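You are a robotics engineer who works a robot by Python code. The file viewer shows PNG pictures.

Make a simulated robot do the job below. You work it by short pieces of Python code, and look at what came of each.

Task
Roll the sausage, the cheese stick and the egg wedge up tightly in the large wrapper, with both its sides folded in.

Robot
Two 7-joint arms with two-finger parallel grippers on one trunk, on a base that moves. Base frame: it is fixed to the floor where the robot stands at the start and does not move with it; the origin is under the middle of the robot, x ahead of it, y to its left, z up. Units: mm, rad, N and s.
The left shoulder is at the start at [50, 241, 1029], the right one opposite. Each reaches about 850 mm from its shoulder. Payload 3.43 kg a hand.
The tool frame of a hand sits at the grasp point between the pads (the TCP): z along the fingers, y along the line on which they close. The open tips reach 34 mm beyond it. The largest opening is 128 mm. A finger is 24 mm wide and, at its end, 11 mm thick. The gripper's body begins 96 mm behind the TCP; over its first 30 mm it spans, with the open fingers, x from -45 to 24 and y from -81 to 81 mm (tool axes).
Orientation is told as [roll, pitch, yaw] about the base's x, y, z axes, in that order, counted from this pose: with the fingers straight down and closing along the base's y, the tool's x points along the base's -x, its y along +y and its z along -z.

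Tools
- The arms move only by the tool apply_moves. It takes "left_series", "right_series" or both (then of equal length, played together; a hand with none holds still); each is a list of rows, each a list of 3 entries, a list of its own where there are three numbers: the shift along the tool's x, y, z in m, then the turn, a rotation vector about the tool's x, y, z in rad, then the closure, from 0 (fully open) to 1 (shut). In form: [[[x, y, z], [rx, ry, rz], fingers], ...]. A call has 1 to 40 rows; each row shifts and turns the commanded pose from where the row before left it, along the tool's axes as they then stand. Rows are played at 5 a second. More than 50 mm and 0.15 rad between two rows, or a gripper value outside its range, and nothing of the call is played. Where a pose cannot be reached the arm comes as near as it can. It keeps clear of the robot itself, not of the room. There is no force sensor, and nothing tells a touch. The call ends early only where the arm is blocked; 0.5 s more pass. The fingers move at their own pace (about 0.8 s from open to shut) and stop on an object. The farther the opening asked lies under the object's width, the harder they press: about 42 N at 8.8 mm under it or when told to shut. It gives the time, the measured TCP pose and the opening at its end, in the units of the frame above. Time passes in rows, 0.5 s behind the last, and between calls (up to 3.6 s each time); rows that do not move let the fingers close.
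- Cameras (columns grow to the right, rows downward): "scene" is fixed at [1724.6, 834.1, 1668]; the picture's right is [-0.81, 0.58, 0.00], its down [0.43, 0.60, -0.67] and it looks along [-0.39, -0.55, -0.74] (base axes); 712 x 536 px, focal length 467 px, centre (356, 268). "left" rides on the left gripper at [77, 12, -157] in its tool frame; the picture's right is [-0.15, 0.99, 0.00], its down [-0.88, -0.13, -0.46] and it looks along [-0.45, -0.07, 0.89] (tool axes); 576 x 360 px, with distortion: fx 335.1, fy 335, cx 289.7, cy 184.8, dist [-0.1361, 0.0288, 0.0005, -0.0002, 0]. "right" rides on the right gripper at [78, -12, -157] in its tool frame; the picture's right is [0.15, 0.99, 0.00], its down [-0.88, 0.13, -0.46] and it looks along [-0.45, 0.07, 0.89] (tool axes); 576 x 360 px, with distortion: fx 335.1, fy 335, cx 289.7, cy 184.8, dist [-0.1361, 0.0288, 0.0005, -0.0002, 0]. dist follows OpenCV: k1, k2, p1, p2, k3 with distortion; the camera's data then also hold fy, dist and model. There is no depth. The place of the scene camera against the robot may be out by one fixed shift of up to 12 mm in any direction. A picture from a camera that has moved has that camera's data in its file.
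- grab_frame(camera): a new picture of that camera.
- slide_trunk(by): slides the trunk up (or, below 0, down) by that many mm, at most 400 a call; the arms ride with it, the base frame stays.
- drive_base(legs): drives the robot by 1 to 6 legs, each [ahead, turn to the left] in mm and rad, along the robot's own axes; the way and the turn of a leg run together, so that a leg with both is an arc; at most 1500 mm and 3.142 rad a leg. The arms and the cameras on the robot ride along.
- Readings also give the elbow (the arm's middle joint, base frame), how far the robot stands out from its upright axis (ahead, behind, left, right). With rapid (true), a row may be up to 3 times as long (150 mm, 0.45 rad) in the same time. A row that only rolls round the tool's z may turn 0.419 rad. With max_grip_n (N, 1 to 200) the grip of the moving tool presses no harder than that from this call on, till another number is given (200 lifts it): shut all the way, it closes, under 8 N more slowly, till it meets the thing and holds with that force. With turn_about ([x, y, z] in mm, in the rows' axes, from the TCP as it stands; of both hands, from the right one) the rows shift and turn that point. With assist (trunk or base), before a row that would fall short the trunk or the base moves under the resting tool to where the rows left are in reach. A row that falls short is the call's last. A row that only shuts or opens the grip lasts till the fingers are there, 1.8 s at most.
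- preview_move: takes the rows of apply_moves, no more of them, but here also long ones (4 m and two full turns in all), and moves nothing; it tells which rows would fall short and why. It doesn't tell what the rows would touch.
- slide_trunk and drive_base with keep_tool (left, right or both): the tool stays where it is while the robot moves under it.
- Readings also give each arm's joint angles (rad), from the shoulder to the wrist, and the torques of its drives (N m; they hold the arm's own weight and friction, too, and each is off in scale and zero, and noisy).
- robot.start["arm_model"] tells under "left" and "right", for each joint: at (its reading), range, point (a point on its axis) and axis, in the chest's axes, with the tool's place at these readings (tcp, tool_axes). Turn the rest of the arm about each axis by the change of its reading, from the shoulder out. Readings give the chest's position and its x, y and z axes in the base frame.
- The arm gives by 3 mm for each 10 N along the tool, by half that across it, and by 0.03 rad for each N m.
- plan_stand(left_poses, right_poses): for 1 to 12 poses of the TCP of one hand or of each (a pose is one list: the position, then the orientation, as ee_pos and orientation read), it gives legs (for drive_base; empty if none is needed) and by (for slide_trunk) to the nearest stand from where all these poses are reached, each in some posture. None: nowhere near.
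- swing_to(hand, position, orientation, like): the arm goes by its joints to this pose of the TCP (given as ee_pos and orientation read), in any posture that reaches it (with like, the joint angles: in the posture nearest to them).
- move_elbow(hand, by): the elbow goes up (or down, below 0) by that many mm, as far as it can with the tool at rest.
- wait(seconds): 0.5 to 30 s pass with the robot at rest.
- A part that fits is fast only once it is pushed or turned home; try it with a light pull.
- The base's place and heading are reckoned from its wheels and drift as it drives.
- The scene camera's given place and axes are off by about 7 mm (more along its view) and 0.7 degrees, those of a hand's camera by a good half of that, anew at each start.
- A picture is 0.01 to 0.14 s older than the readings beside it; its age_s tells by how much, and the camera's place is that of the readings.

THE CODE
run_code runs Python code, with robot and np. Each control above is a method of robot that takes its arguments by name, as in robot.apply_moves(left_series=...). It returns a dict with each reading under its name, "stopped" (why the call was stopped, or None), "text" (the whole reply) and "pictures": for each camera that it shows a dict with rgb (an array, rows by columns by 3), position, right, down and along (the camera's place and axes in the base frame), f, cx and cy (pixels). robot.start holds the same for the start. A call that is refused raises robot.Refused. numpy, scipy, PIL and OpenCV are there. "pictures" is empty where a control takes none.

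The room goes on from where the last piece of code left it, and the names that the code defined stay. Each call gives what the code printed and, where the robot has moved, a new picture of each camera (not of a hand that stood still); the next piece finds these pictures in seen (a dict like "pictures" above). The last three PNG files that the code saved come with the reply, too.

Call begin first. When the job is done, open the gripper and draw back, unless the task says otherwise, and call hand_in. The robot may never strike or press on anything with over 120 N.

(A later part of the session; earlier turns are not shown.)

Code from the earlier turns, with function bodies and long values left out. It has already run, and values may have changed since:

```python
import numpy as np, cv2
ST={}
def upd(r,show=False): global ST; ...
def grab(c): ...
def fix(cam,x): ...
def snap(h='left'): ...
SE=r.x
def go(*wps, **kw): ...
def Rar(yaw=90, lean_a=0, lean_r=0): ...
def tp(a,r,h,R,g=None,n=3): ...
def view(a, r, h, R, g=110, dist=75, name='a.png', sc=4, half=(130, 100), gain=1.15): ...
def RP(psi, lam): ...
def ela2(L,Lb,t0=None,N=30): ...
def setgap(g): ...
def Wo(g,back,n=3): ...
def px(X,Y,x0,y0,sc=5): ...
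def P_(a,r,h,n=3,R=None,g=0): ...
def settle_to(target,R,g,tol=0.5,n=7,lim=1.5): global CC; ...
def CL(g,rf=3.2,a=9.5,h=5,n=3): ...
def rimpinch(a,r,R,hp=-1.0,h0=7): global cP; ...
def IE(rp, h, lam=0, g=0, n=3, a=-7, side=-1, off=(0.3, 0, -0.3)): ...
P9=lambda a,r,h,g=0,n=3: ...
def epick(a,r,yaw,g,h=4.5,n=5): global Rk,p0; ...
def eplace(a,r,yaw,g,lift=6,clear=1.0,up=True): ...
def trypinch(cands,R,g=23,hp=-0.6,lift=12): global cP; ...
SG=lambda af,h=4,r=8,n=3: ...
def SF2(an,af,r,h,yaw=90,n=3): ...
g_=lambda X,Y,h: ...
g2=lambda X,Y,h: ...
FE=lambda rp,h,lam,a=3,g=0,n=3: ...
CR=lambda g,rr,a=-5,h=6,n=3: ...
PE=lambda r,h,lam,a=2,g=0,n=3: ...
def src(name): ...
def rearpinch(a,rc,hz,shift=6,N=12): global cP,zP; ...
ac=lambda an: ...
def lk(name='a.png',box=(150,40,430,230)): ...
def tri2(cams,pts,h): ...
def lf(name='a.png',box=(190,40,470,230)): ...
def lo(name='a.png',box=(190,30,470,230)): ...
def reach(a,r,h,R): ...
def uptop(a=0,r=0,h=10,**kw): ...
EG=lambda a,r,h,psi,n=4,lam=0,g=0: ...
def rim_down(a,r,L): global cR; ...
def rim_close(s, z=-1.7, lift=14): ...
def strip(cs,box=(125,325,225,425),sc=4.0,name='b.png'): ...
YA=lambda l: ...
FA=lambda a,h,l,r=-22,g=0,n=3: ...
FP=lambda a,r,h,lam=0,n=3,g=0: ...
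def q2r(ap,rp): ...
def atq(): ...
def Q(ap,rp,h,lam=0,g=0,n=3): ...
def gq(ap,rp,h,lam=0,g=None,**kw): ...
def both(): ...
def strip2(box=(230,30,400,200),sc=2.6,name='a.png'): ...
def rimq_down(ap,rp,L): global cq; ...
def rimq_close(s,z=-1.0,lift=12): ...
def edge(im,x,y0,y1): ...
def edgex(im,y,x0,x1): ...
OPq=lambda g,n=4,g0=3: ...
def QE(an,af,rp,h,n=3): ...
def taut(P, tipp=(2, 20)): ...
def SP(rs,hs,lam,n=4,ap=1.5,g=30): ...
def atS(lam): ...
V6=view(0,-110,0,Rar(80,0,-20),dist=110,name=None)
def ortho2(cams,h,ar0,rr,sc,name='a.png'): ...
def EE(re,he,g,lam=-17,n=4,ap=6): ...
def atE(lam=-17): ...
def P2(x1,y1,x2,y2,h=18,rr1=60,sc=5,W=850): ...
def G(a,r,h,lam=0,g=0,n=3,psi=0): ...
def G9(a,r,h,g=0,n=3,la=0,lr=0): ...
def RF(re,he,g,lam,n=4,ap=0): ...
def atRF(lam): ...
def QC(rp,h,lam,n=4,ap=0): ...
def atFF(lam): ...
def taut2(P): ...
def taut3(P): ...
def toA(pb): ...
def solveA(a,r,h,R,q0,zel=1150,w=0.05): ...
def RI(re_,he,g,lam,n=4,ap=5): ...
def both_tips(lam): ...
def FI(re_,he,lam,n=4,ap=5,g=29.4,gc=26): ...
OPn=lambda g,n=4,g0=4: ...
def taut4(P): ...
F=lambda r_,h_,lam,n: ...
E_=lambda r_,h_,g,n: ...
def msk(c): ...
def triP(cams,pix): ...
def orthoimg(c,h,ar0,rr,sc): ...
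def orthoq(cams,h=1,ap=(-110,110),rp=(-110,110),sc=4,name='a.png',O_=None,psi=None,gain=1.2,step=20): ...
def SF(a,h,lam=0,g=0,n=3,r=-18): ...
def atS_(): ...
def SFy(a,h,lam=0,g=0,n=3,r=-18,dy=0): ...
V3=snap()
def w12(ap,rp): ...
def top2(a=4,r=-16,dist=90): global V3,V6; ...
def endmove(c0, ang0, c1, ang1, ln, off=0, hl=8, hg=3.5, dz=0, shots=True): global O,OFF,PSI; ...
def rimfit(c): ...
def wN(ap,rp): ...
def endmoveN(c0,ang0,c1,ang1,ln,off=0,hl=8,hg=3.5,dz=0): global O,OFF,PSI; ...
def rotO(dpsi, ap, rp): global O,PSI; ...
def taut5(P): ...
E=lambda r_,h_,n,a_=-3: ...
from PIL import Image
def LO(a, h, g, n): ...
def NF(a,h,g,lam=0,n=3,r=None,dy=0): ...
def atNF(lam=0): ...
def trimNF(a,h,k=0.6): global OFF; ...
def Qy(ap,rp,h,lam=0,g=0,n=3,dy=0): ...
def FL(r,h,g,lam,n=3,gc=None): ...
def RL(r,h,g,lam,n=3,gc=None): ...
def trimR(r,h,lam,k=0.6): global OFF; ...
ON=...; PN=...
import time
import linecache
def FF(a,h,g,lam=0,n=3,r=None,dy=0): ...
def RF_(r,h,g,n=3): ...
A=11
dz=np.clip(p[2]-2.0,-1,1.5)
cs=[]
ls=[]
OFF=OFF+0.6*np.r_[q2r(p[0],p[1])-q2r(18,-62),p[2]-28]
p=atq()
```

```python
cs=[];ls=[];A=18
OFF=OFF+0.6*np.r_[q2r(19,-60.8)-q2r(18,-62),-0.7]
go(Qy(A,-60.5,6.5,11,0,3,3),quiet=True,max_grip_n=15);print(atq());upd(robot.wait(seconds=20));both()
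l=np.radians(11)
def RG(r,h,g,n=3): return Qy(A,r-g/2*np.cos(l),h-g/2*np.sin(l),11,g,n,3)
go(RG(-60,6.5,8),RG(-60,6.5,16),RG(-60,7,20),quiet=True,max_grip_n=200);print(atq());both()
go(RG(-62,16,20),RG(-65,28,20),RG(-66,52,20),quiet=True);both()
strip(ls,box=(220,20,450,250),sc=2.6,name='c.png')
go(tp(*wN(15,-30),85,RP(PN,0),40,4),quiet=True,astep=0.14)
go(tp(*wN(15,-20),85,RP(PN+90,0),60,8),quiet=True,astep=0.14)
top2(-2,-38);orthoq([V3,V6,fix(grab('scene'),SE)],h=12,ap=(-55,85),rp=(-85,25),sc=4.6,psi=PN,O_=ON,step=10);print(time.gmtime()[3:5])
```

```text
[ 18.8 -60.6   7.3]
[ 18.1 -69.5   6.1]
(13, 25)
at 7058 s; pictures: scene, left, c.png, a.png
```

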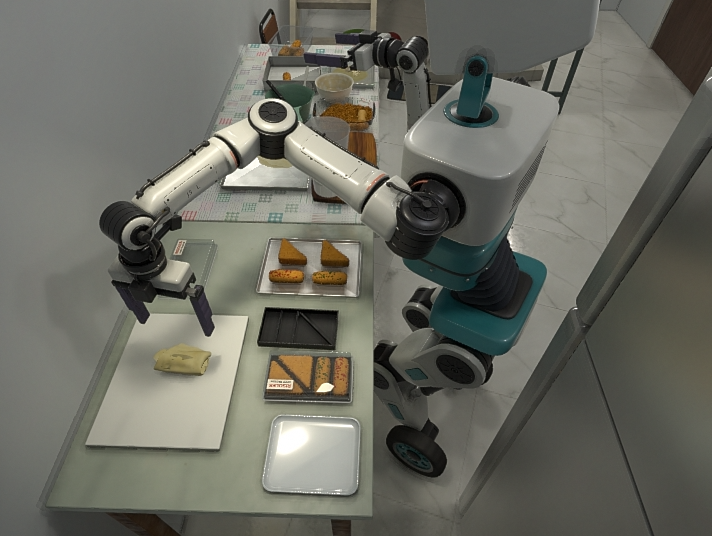

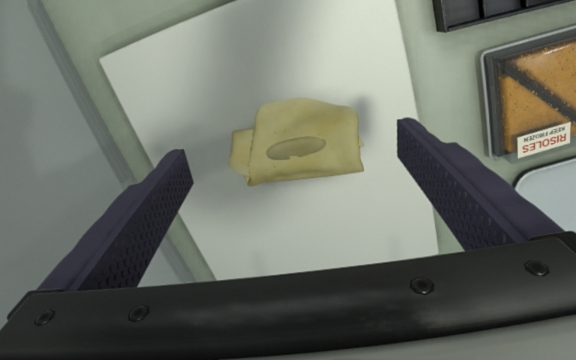

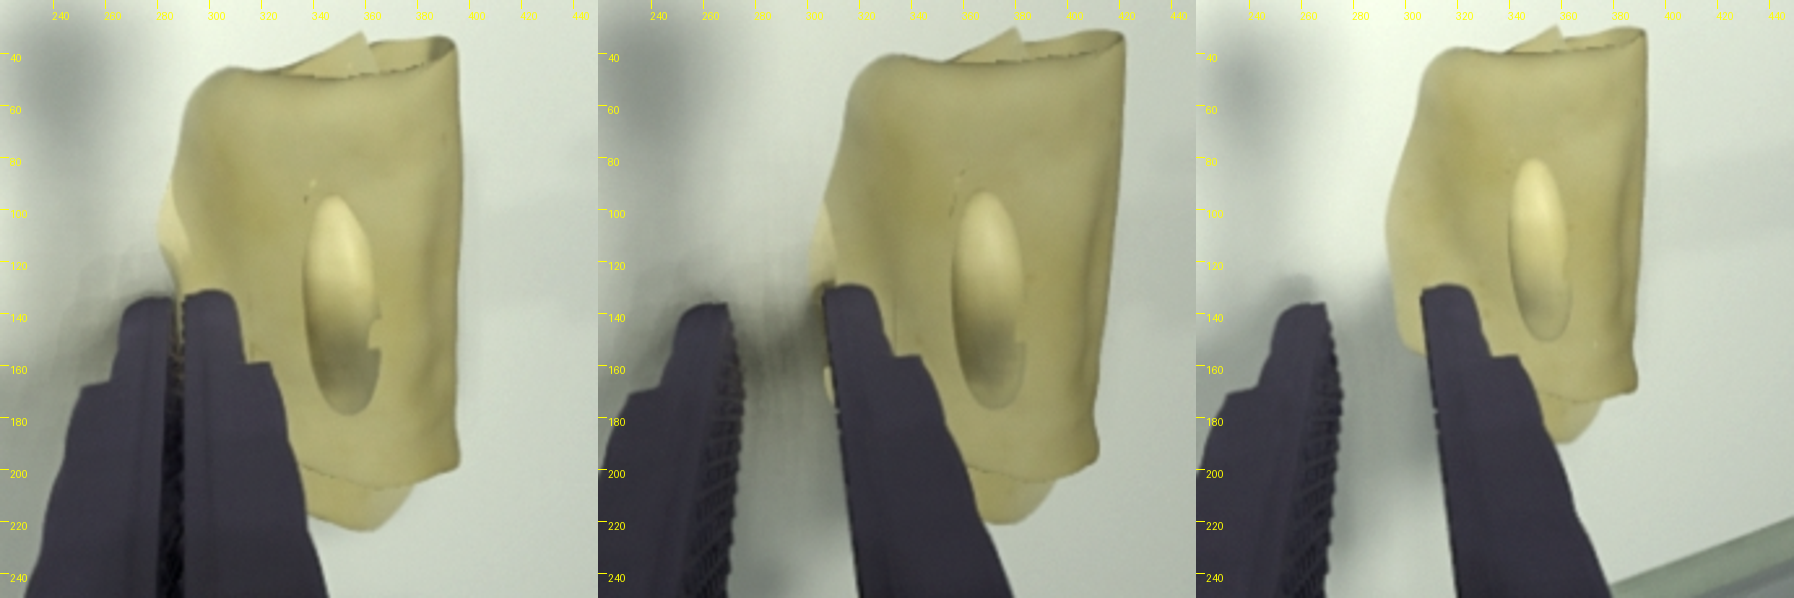

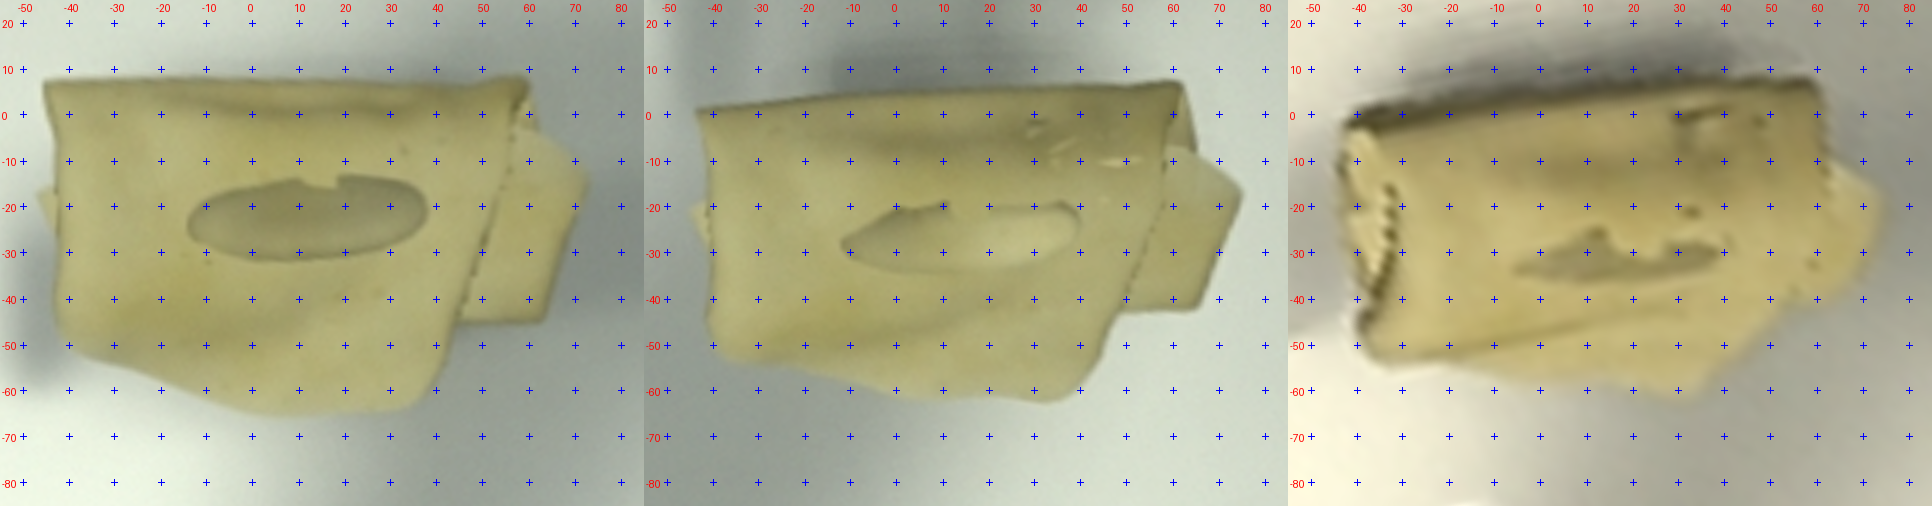

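```python
O=wN(15,-19.5);PSI=PN+2.5
lam=-22
x=q2r(0,0)
go(tp(x[0],x[1],95,Rar(90,0,0),62,3),quiet=True)
go(tp(x[0],x[1],70,RP(PSI,lam),62,7),quiet=True,astep=0.14,max_grip_n=200);setgap(62)
l=np.radians(lam);gq(0,31-31*np.cos(l),19-31*np.sin(l),lam,62,n=4,it=2);both_tips(lam)
cs=[];ls=[]
def trimq(wp):
    global OFF
    p=atq();OFF=OFF+0.55*np.r_[q2r(p[0],p[1])-q2r(wp[0],wp[1]),p[2]-wp[2]]
def ctr(re_,he,g,lam): l=np.radians(lam);return (0,re_-g/2*np.cos(l),he-g/2*np.sin(l))
go(RI(30,7,62,lam,3,ap=0),quiet=True);both_tips(lam);both();trimq(ctr(30,7,62,lam))
go(RI(24,5.5,52,-20,4,ap=0),quiet=True,max_grip_n=10);both_tips(-20);both();trimq(ctr(24,5.5,52,-20))
go(RI(20,4.5,45,-14,4,ap=0),quiet=True,max_grip_n=10);both_tips(-14);both();trimq(ctr(20,4.5,45,-14))
strip(ls,box=(180,20,400,260),sc=2.6,name='a.png');strip(cs,box=(125,320,225,420),name='b.png',sc=5);print(ST['left_elbow'])
```

```text
gap set 62.3
at [  0.8 -33.7  30.6] off [-1.2  1.5 -2.8] gap 62.3
 q [ 0.9  1.7 30.6]
a 0.9 front [-27.2  42.3] rear [30.6 18.9] gap 62.3 elbow z 1185.9
a -0.1 front [-28.   30.8] rear [29.8  7.4] gap 62.3 elbow z 1180.1
a -0.3 front [-25.4  24.3] rear [25.2  5.9] gap 53.9 elbow z 1180.1
a -0.2 front [-24.3  16.9] rear [19.1  6.1] gap 44.7 elbow z 1180.4
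[1499.4, 186.8, 1180.4]
at 7067 s; pictures: scene, left, a.png, b.png
```

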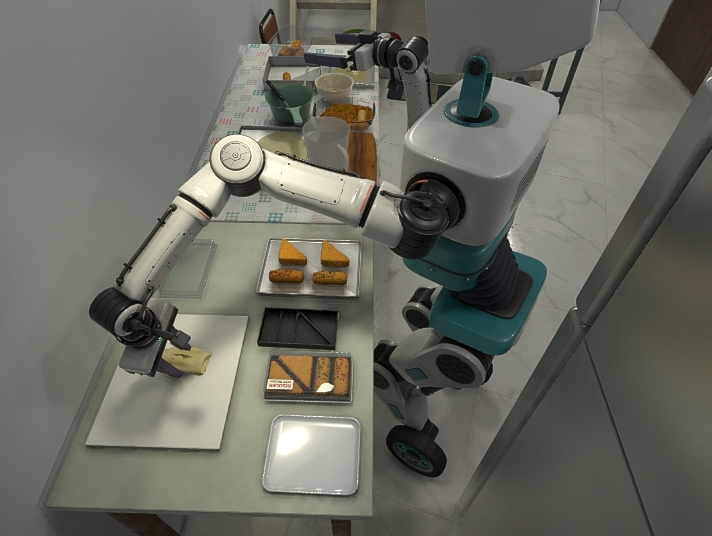

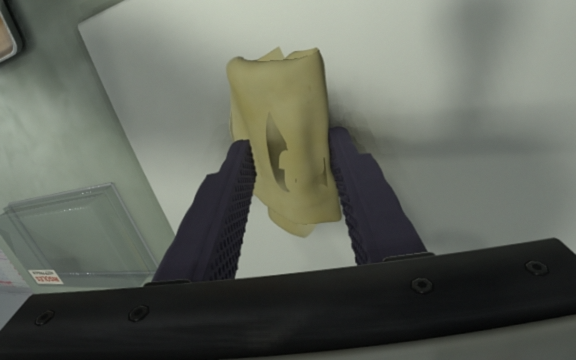

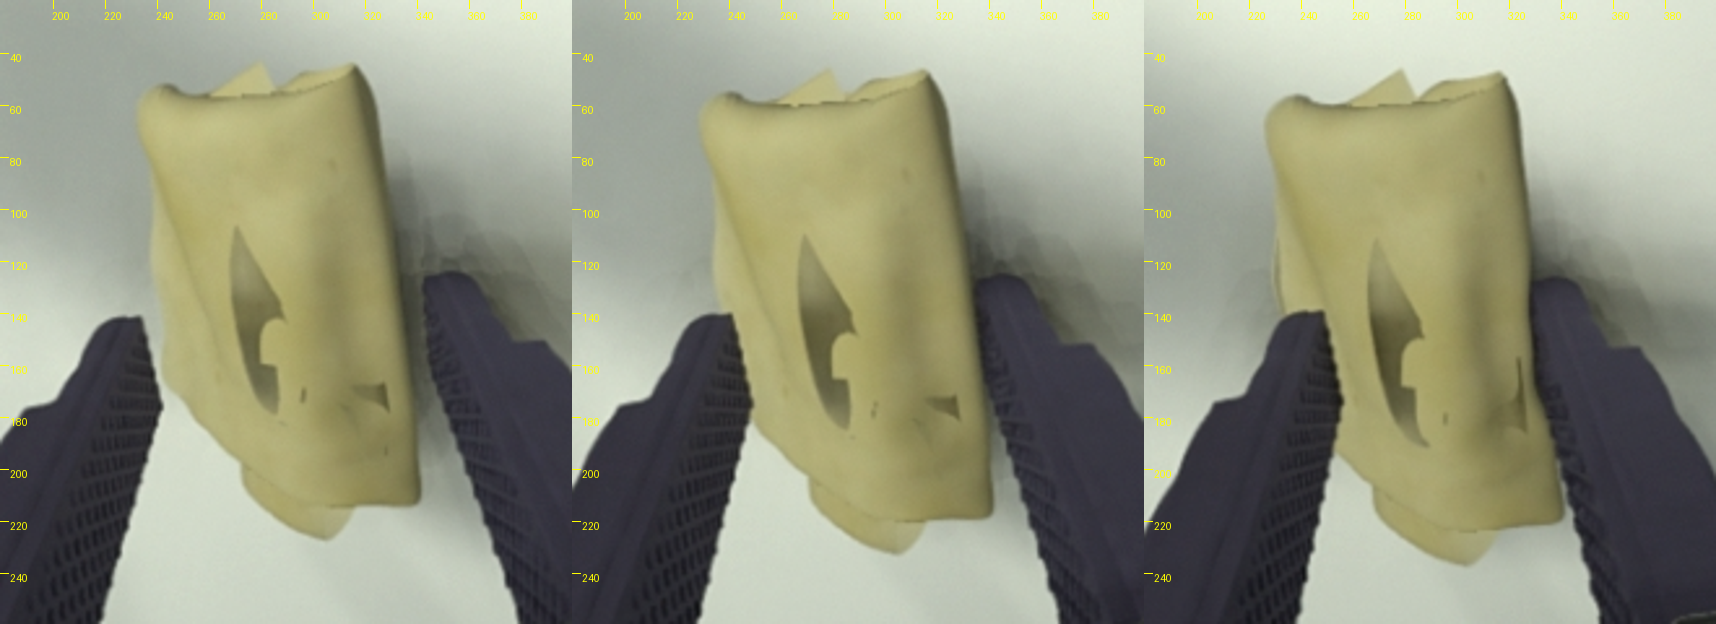

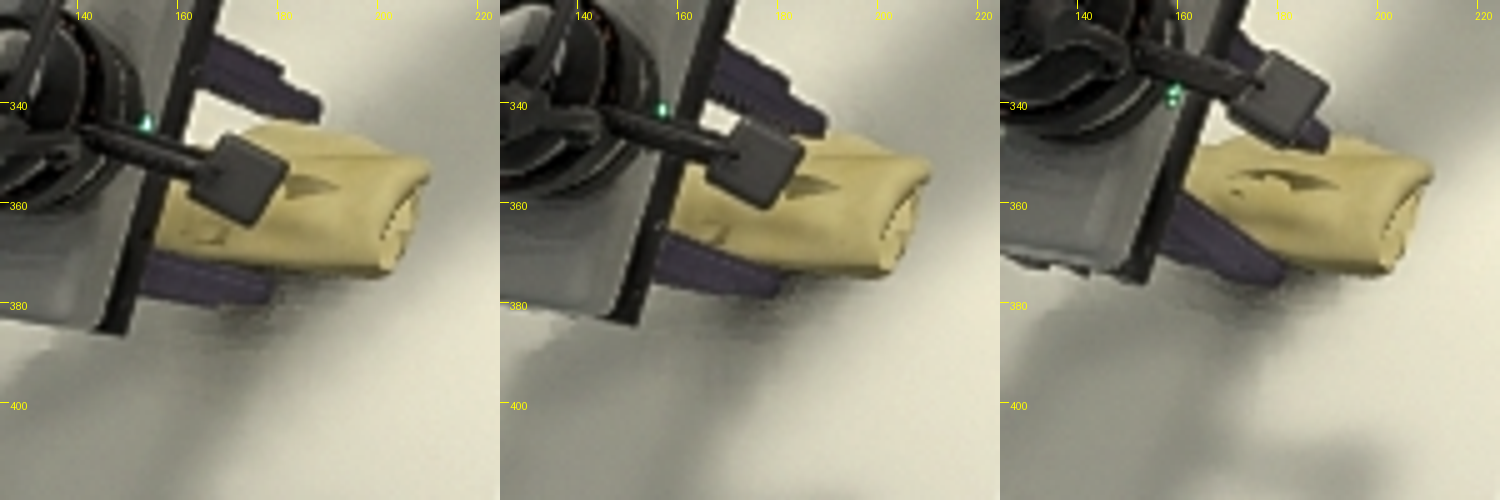

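```python
cs=[];ls=[]
go(RI(17,4,39.5,-9,4,ap=0),quiet=True,max_grip_n=10);both_tips(-9);both();trimq(ctr(17,4,39.5,-9))
go(RI(15.5,3.3,35,-2,5,ap=0),quiet=True,max_grip_n=10);both_tips(-2);both();trimq(ctr(15.5,3.3,35,-2))
cc=(15.5-17.5,3.3+0.6)
go(Q(0,cc[0],cc[1],-2,22,1),Q(0,cc[0],cc[1],-2,22,9),quiet=True,max_grip_n=2.5);both_tips(-2);both()
go(Q(0,cc[0],cc[1]+6,-2,22,3),quiet=True,max_grip_n=2.5);both_tips(-2);both()
strip(ls,box=(190,30,390,260),sc=2.3,name='a.png');strip(cs,box=(135,320,225,400),name='b.png',sc=5);print(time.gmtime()[3:5])
```

```text
a 0.3 front [-22.4  10.5] rear [16.2  4.3] gap 39.0 elbow z 1175.4
a -0.3 front [-20.    4.8] rear [13.8  3.6] gap 33.9 elbow z 1169.3
a 1.4 front [-15.9   5.5] rear [11.5  4.5] gap 27.5 elbow z 1170.5
a 0.3 front [-15.1   9.5] rear [12.3  8.5] gap 27.5 elbow z 1171.3
(13, 26)
at 7075 s; pictures: scene, left, a.png, b.png
```

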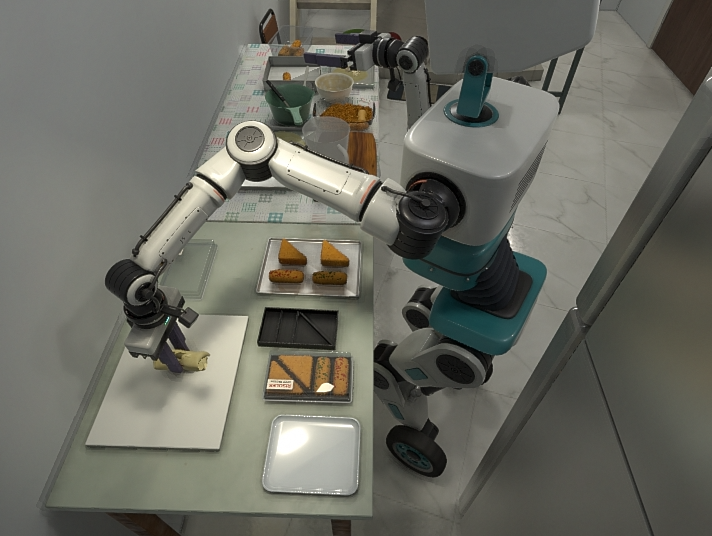

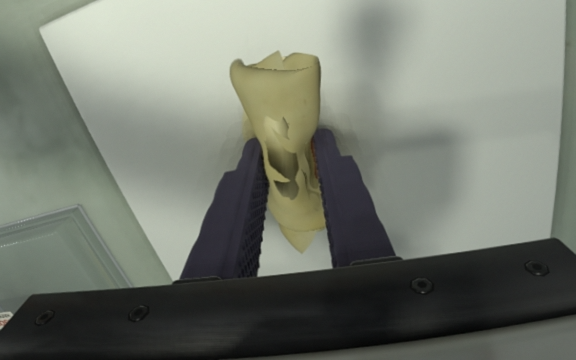

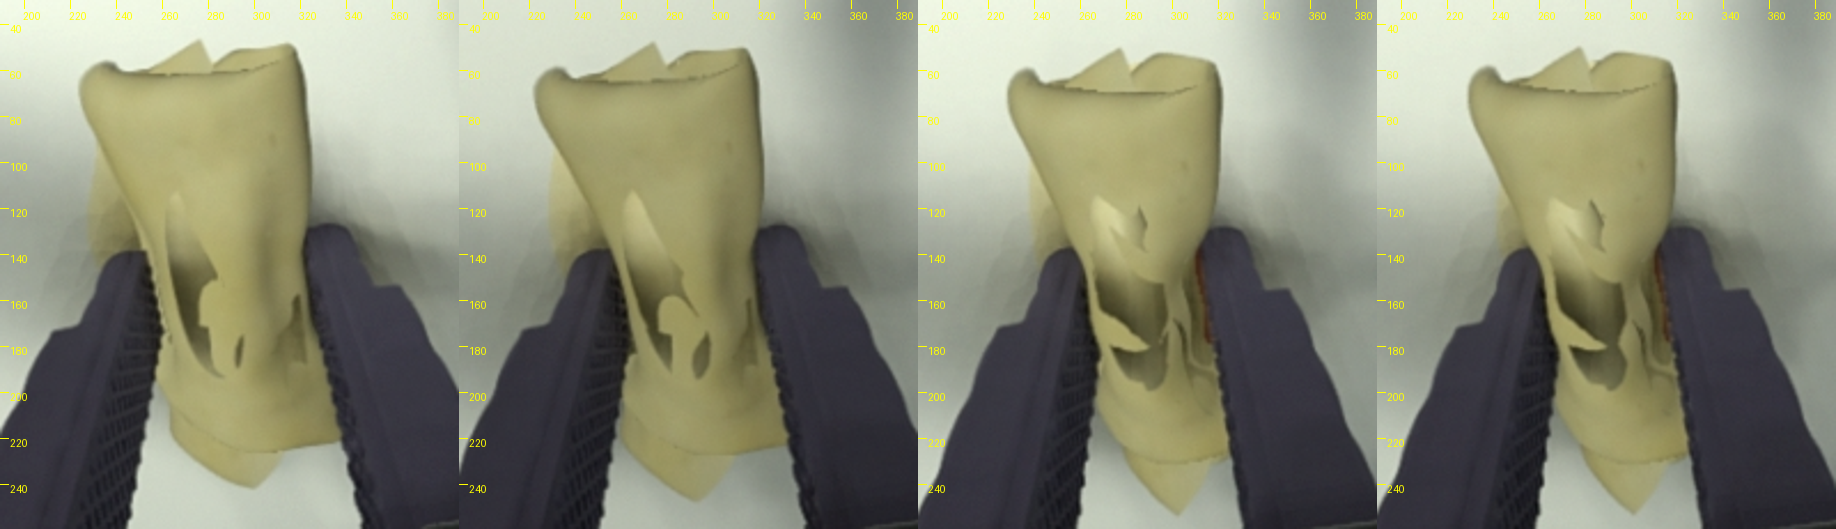

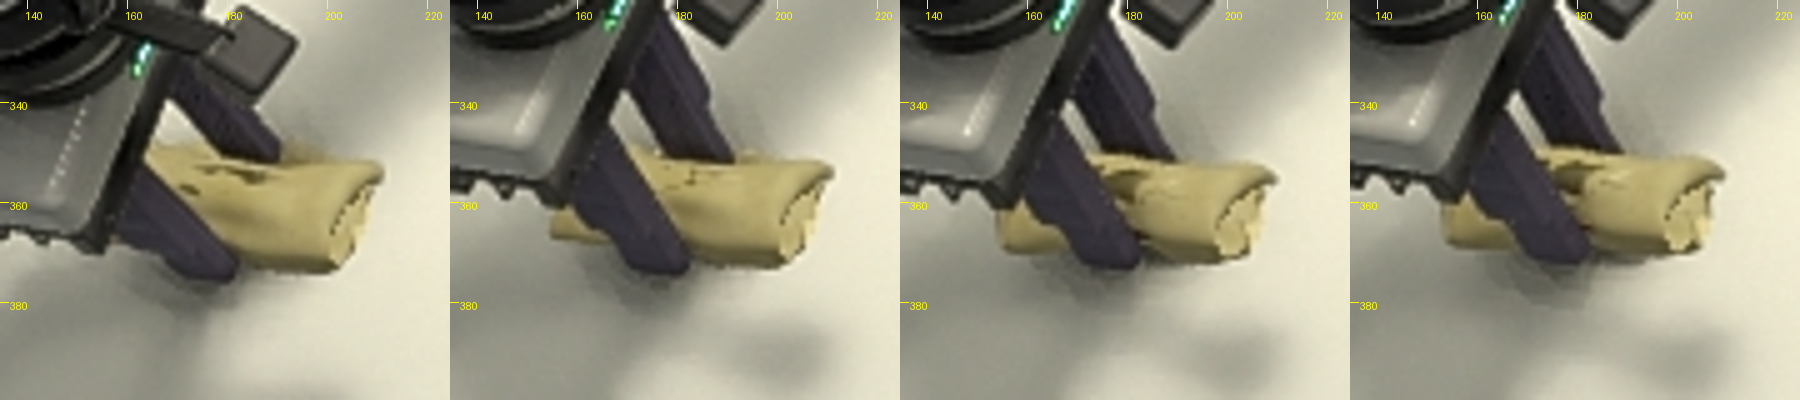

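```python
cs=[];ls=[]
g0=ST['left_finger_gap']
F=lambda r_,h_,lam,n: FI(r_,h_,lam,n,ap=0,g=g0,gc=22)
go(F(-15.5,28,8,4),F(-15.5,28,30,4),quiet=True,max_grip_n=2.5);both_tips(30);both()
if ST['left_finger_gap']>g0-1.5:
    go(F(-29,14.5,30,3),F(-37,8.5,27,2),quiet=True,max_grip_n=2.5);both_tips(27);both()
else: print('width dropped, stop')
strip(ls,box=(190,30,390,260),sc=3.6,name='a.png');strip(cs,box=(130,315,220,405),name='b.png',sc=8)
```

```text
a -0.9 front [-14.7  26.3] rear [ 9.1 40. ] gap 27.4 elbow z 1114.3
a 0.6 front [-35.5   7.6] rear [-11.1  20. ] gap 27.3 elbow z 1174.1
at 7080 s; pictures: scene, left, a.png, b.png
```

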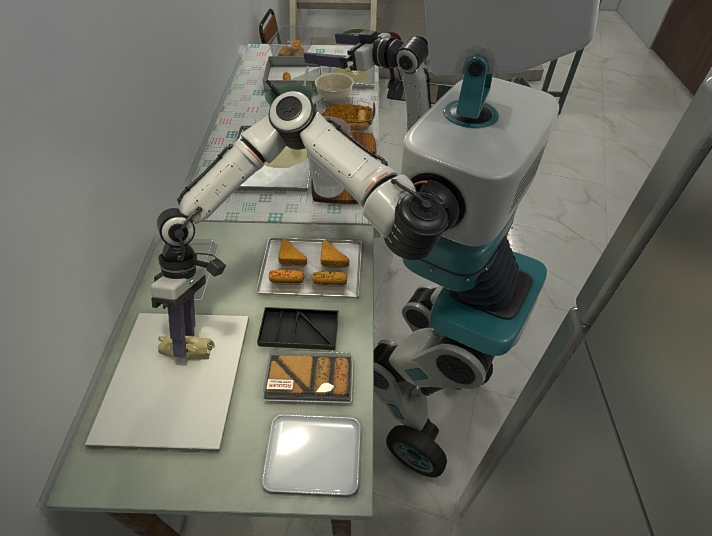

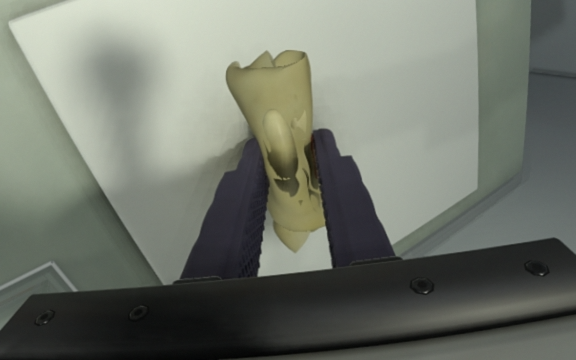

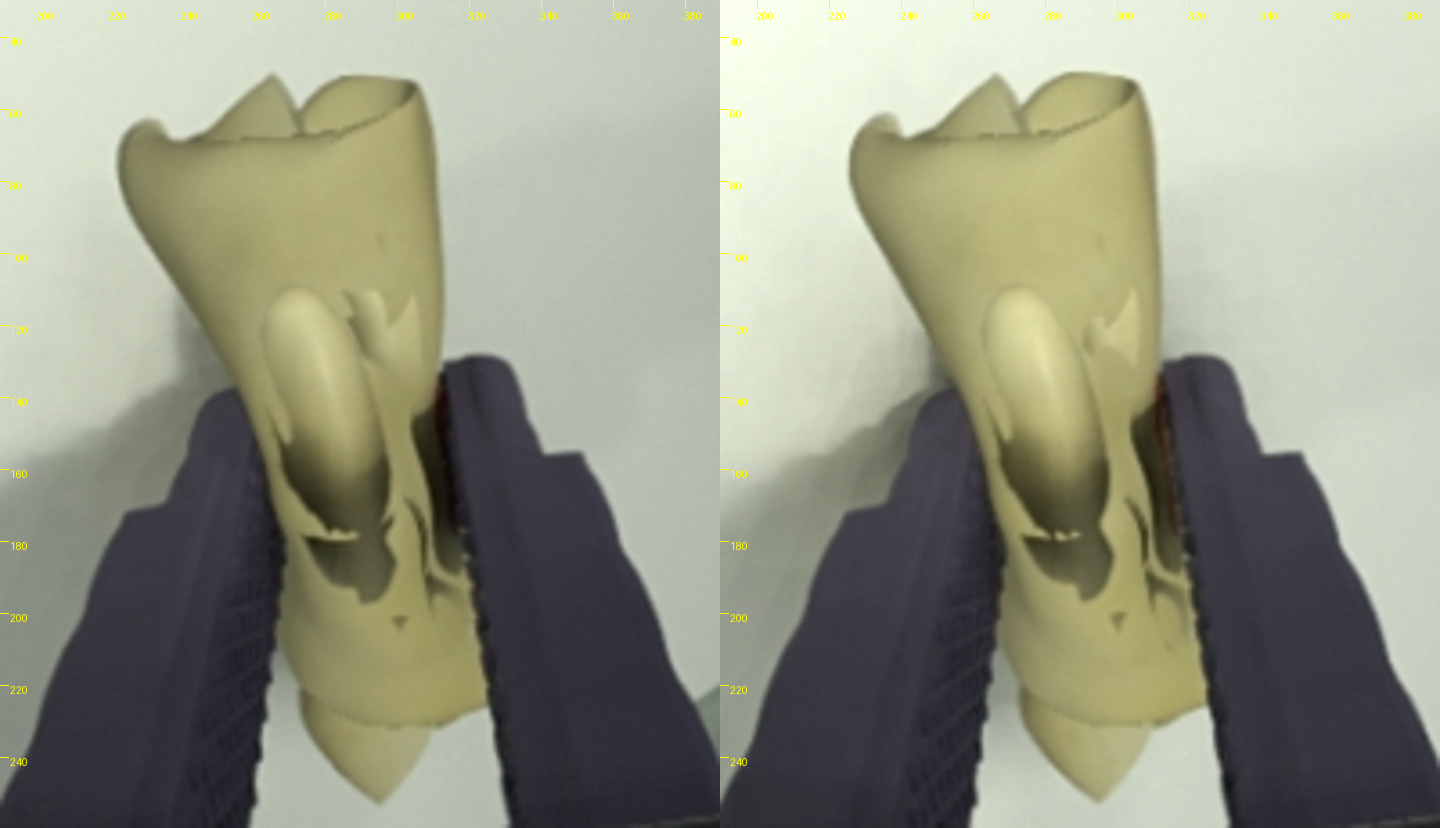

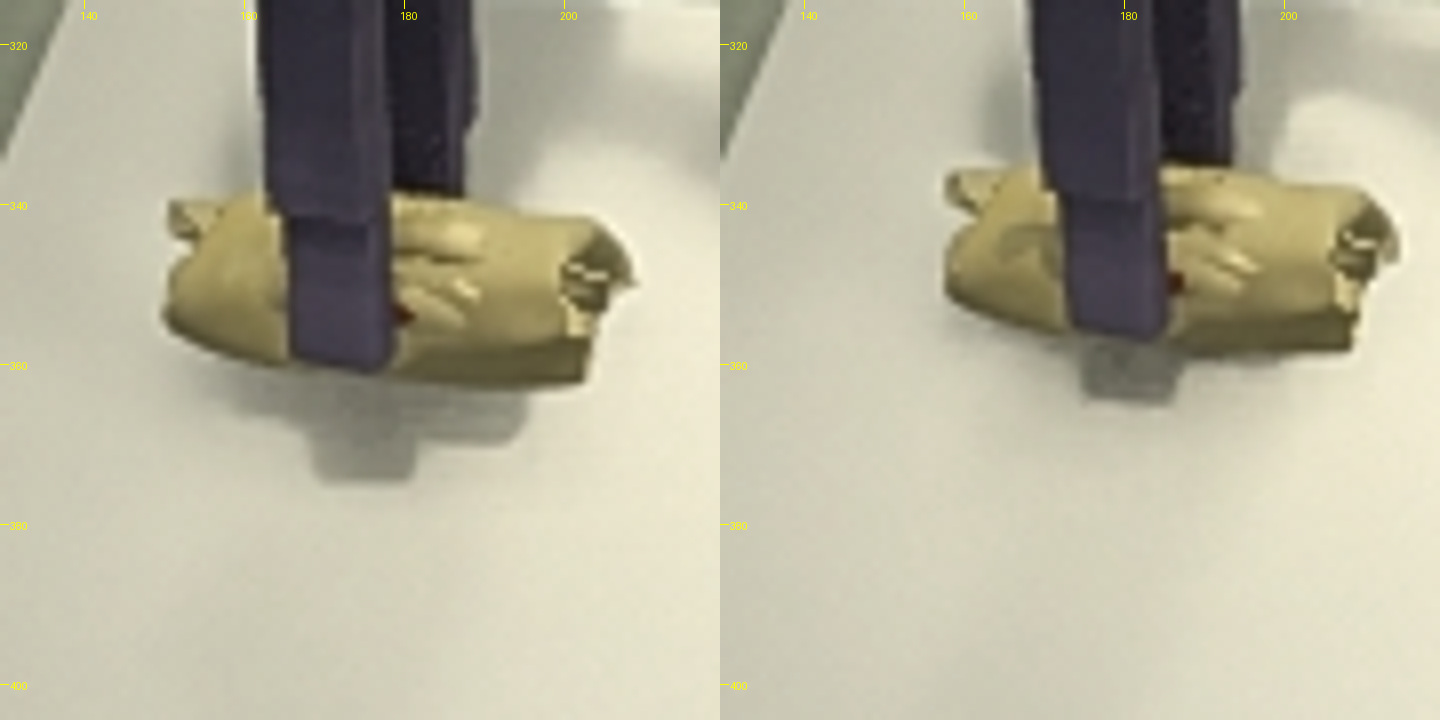

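```python
cs=[];ls=[]
go(F(-41,6.5,16,3),quiet=True,max_grip_n=2.5);both_tips(16)
go(F(-44,4.5,4,3),quiet=True,max_grip_n=2.5);both_tips(4);both()
upd(robot.wait(seconds=20));both_tips(4);both()
E_=lambda r_,h_,g,n: FI(r_,h_,4,n,ap=0,g=g,gc=g)
go(E_(-44,4.5,33,1),E_(-44,4.5,33,3),quiet=True,max_grip_n=200);both_tips(4);both()
go(E_(-44,4.5,40,4),quiet=True);both_tips(4);both()
strip(ls,box=(190,30,390,260),sc=2.3,name='a.png');strip(cs,box=(140,310,230,390),name='b.png',sc=5);print(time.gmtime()[3:5])
```

```text
a 0.5 front [-40.5   6.5] rear [-14.3  13.9] gap 27.2 elbow z 1208.3
a -0.8 front [-44.1   4.8] rear [-16.9   6.8] gap 27.3 elbow z 1227.8
a -0.8 front [-44.    4.5] rear [-16.6   6.5] gap 27.5 elbow z 1227.8
a 0.1 front [-42.9   3.4] rear [-10.5   5.6] gap 32.4 elbow z 1227.1
a -0.2 front [-43.2   4.6] rear [-3.6  7.4] gap 39.6 elbow z 1230.9
(13, 29)
at 7108 s; pictures: scene, left, a.png, b.png
```

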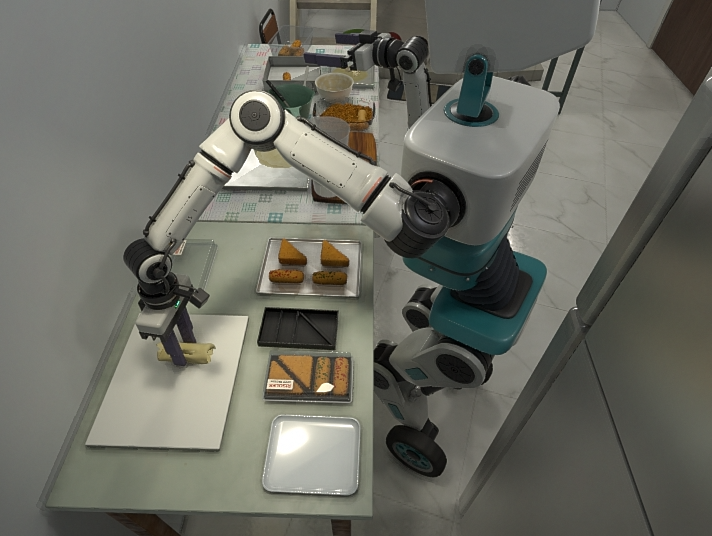

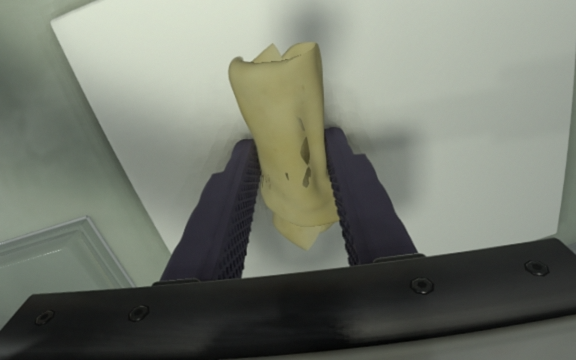

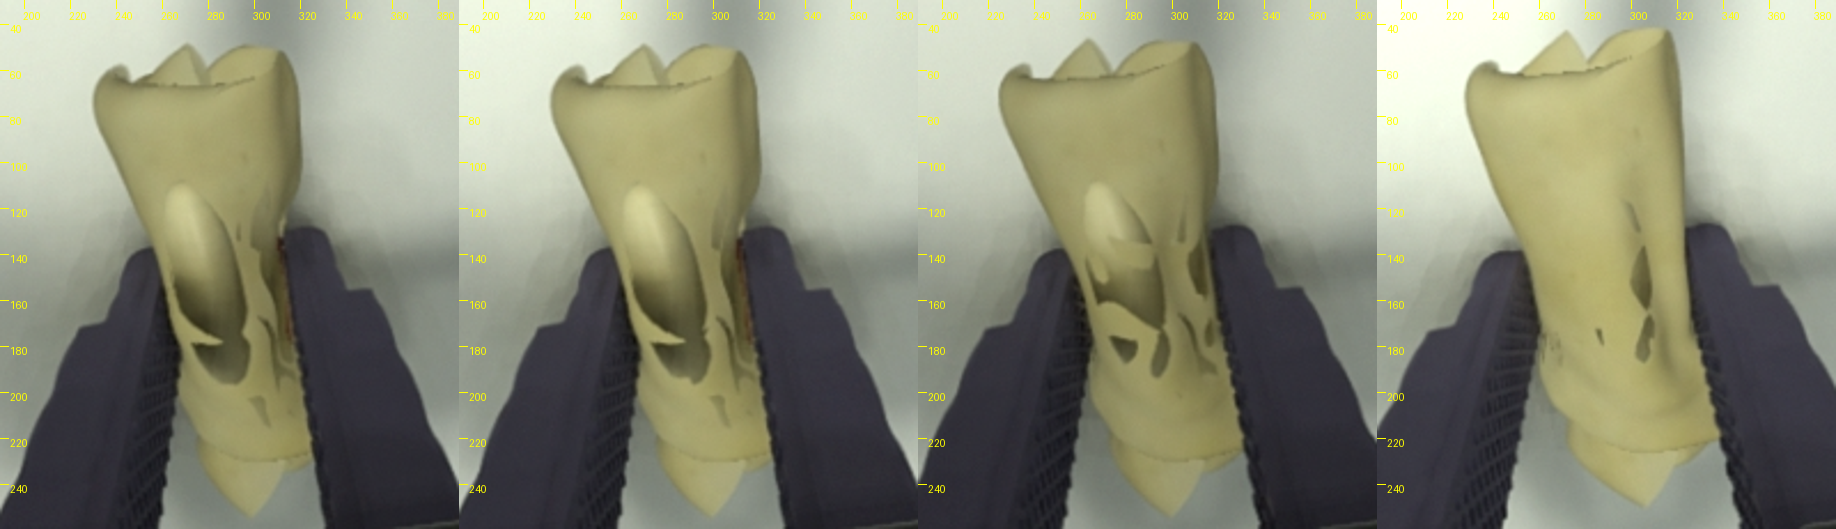

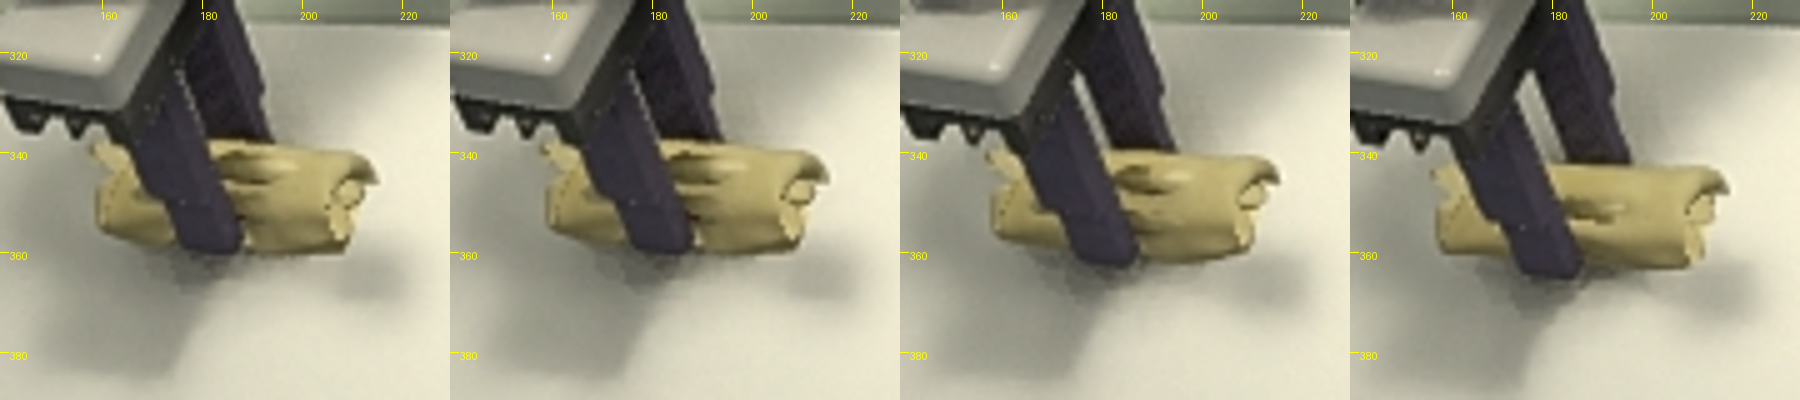

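```python
cs=[];ls=[]
go(E_(-44,4.5,52,4),quiet=True);both_tips(4);both()
go(E_(-48,4.5,60,4),E_(-56,5,72,4),quiet=True);both_tips(4);both()
go(E_(-58,20,76,3),E_(-58,55,76,3),quiet=True)
strip(ls,box=(190,30,390,260),sc=2.9,name='c.png')
O=ON.copy();PSI=PN
go(tp(*wN(15,-40),90,RP(PN+90,0),76,8),quiet=True,astep=0.14)
top2(-2,-60);orthoq([V3,V6,fix(grab('scene'),SE)],h=14,ap=(-55,85),rp=(-95,-5),sc=4.6,psi=PN,O_=ON,step=10);print(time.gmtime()[3:5])
```

```text
a -0.4 front [-42.4   3. ] rear [8.8 6.6] gap 51.4 elbow z 1226.9
a 0.2 front [-55.1   4.3] rear [16.1  9.3] gap 71.4 elbow z 1232.2
(13, 30)
at 7121 s; pictures: scene, left, c.png, a.png
```

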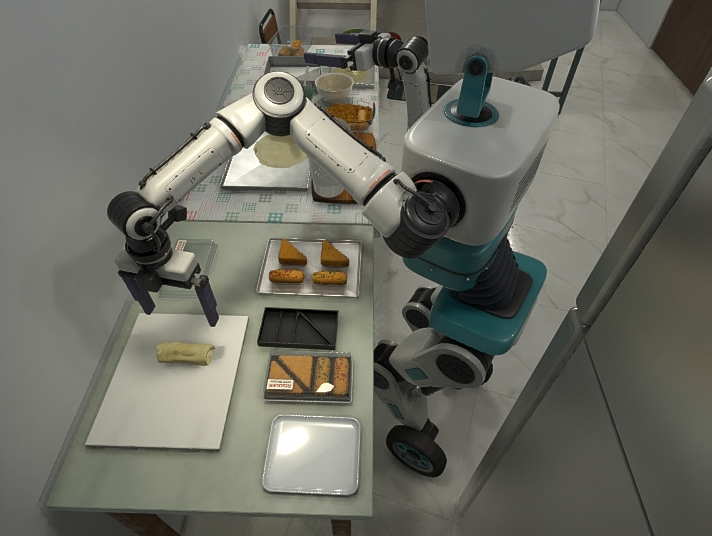

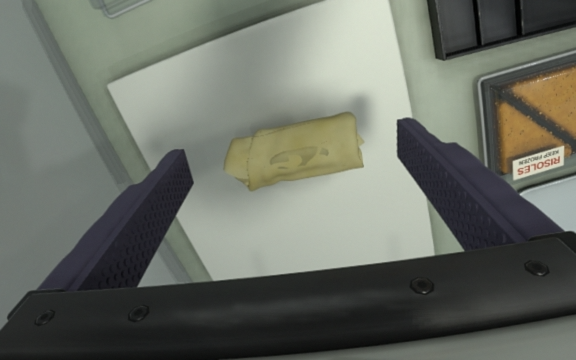

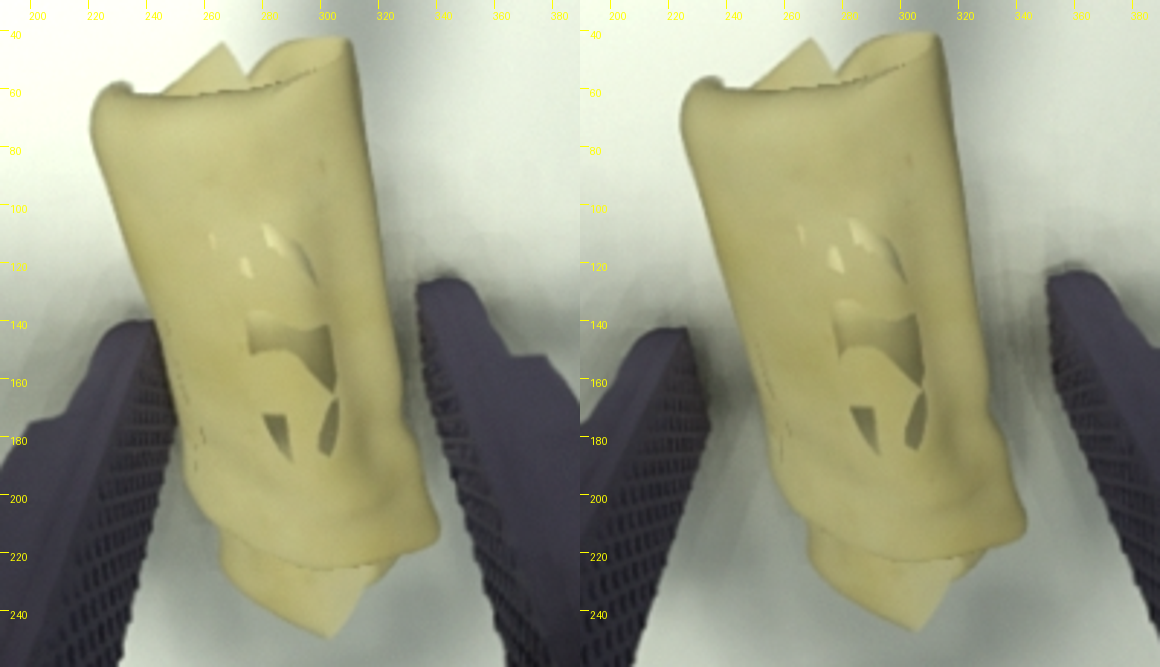

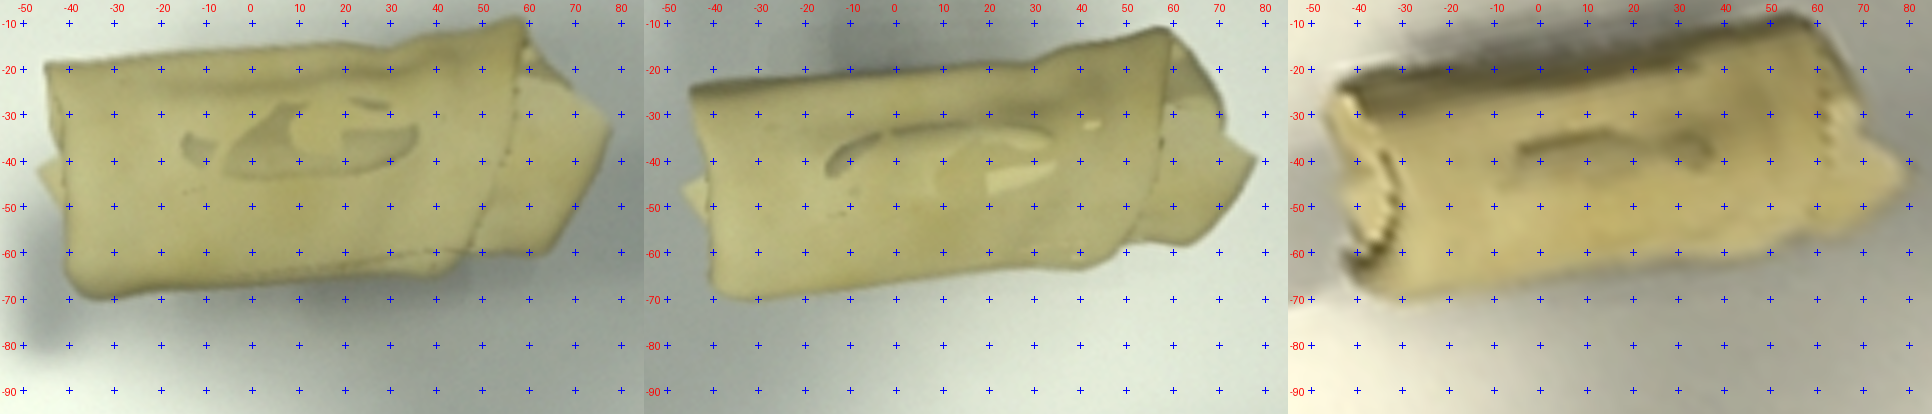

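```python
T3_,T6_=V3,V6
F1=view(0,-60,12,Rar(90,0,30),g=110,dist=60,name='a.png',sc=5,half=(110,70));print(ST['left_elbow'])
go(tp(0,-55,110,Rar(90,0,0),110,6),quiet=True,astep=0.14)
go(tp(0,-55,110,Rar(0,0,0),110,6),quiet=True,astep=0.14)
N1=view(-40,-60,12,Rar(0,48,0),g=110,dist=60,name='b.png',sc=6,half=(80,70));print(ST['left_elbow'])
go(tp(0,-55,110,Rar(0,0,0),110,7),quiet=True,astep=0.14);print(ST['left_elbow'],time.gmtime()[3:5])
```

```text
[1324.5, 139.8, 1241.8]
[1536.2, 309.3, 1286.2]
[1430.4, 188.1, 1276.9] (13, 30)
at 7132 s; pictures: scene, left, a.png, b.png
```

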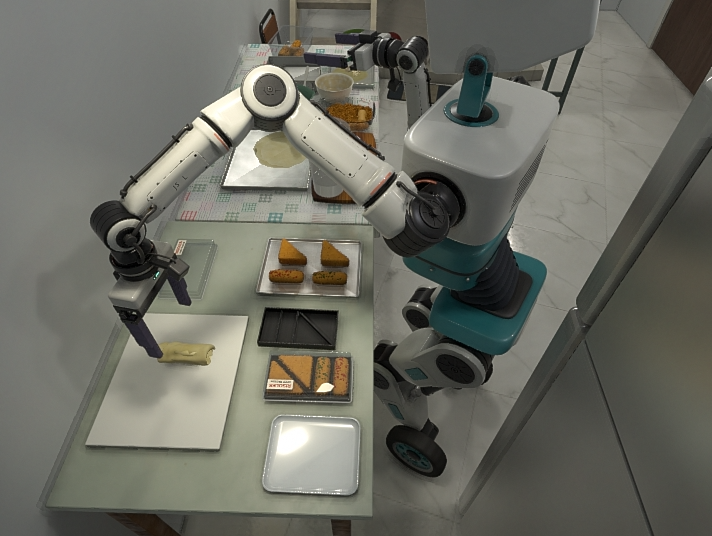

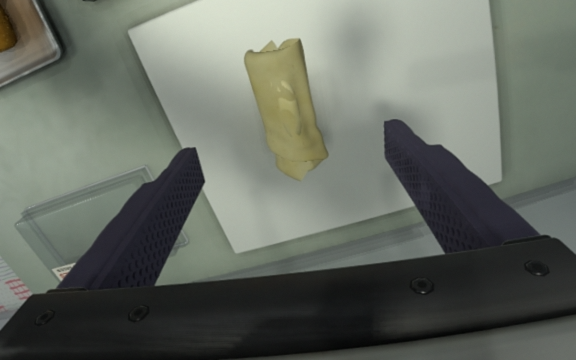

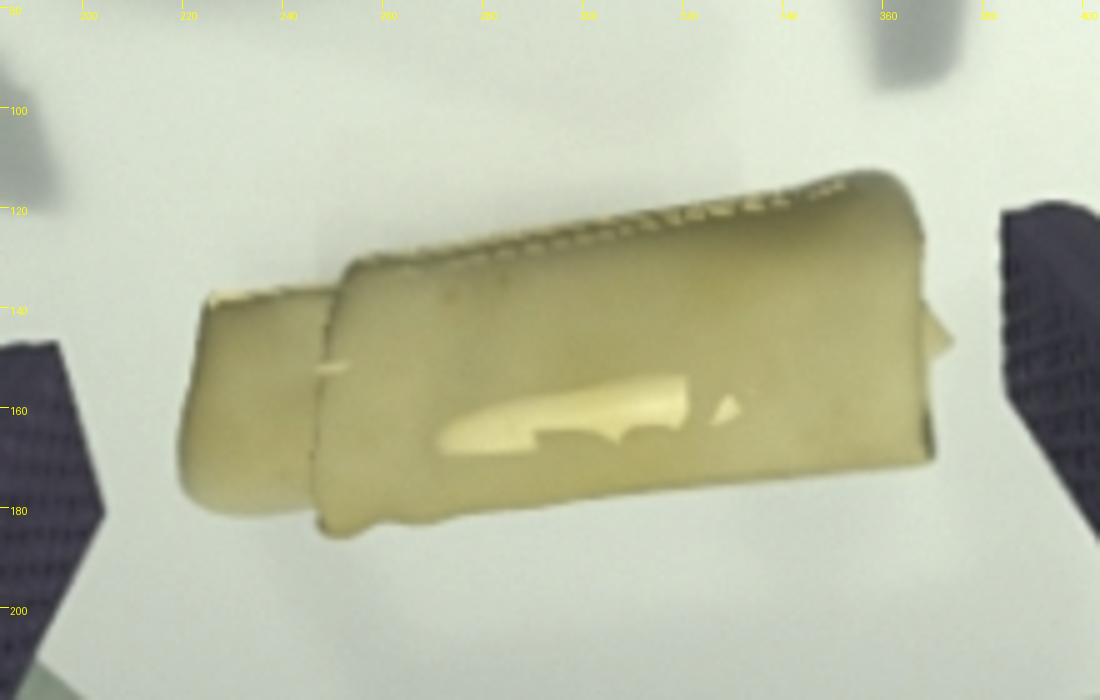

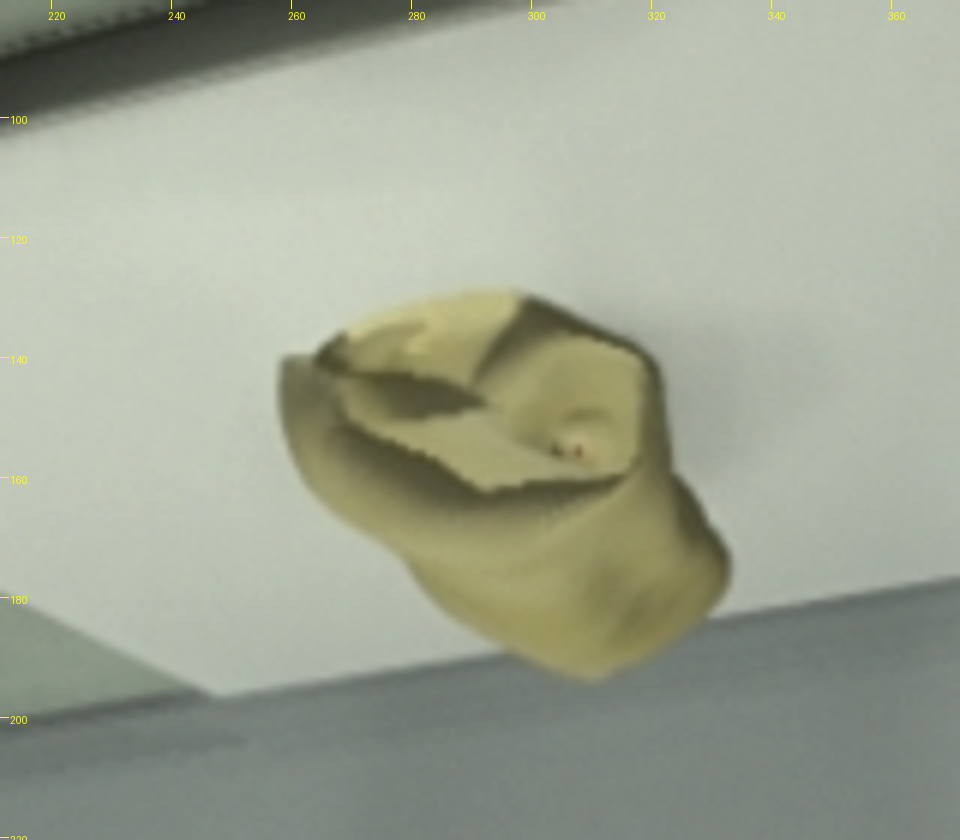

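```python
s_a=grab('scene');l_a=snap()
upd(robot.wait(seconds=30));s_b=grab('scene');l_b=snap()
d=np.abs(l_a['rgb'][30:190,230:340].astype(float)-l_b['rgb'][30:190,230:340]).mean(2)
print('hand cam change: mean %.1f, px>25: %d'%(d.mean(),(d>25).sum()))
strip([l_a,l_b],box=(215,25,355,195),sc=4,name='a.png')
go(tp(-20,-45,190,Rar(0,0,0),127,8),quiet=True,max_grip_n=200);print(ST['left_elbow'],ST['left_finger_gap'])
s0=robot.start['pictures']['scene']['rgb'];s1=grab('scene')['rgb']
I=np.concatenate([s0[20:530,30:400],s1[20:530,30:400]],1)
Image.fromarray(I.astype(np.uint8)).resize((I.shape[1]*2,I.shape[0]*2),Image.BICUBIC).save('b.png');print(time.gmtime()[3:5])
```

```text
hand cam change: mean 2.5, px>25: 156
[1413.3, 211.3, 1314.4] 124.3
(13, 32)
at 7164 s; pictures: scene, left, a.png, b.png
```

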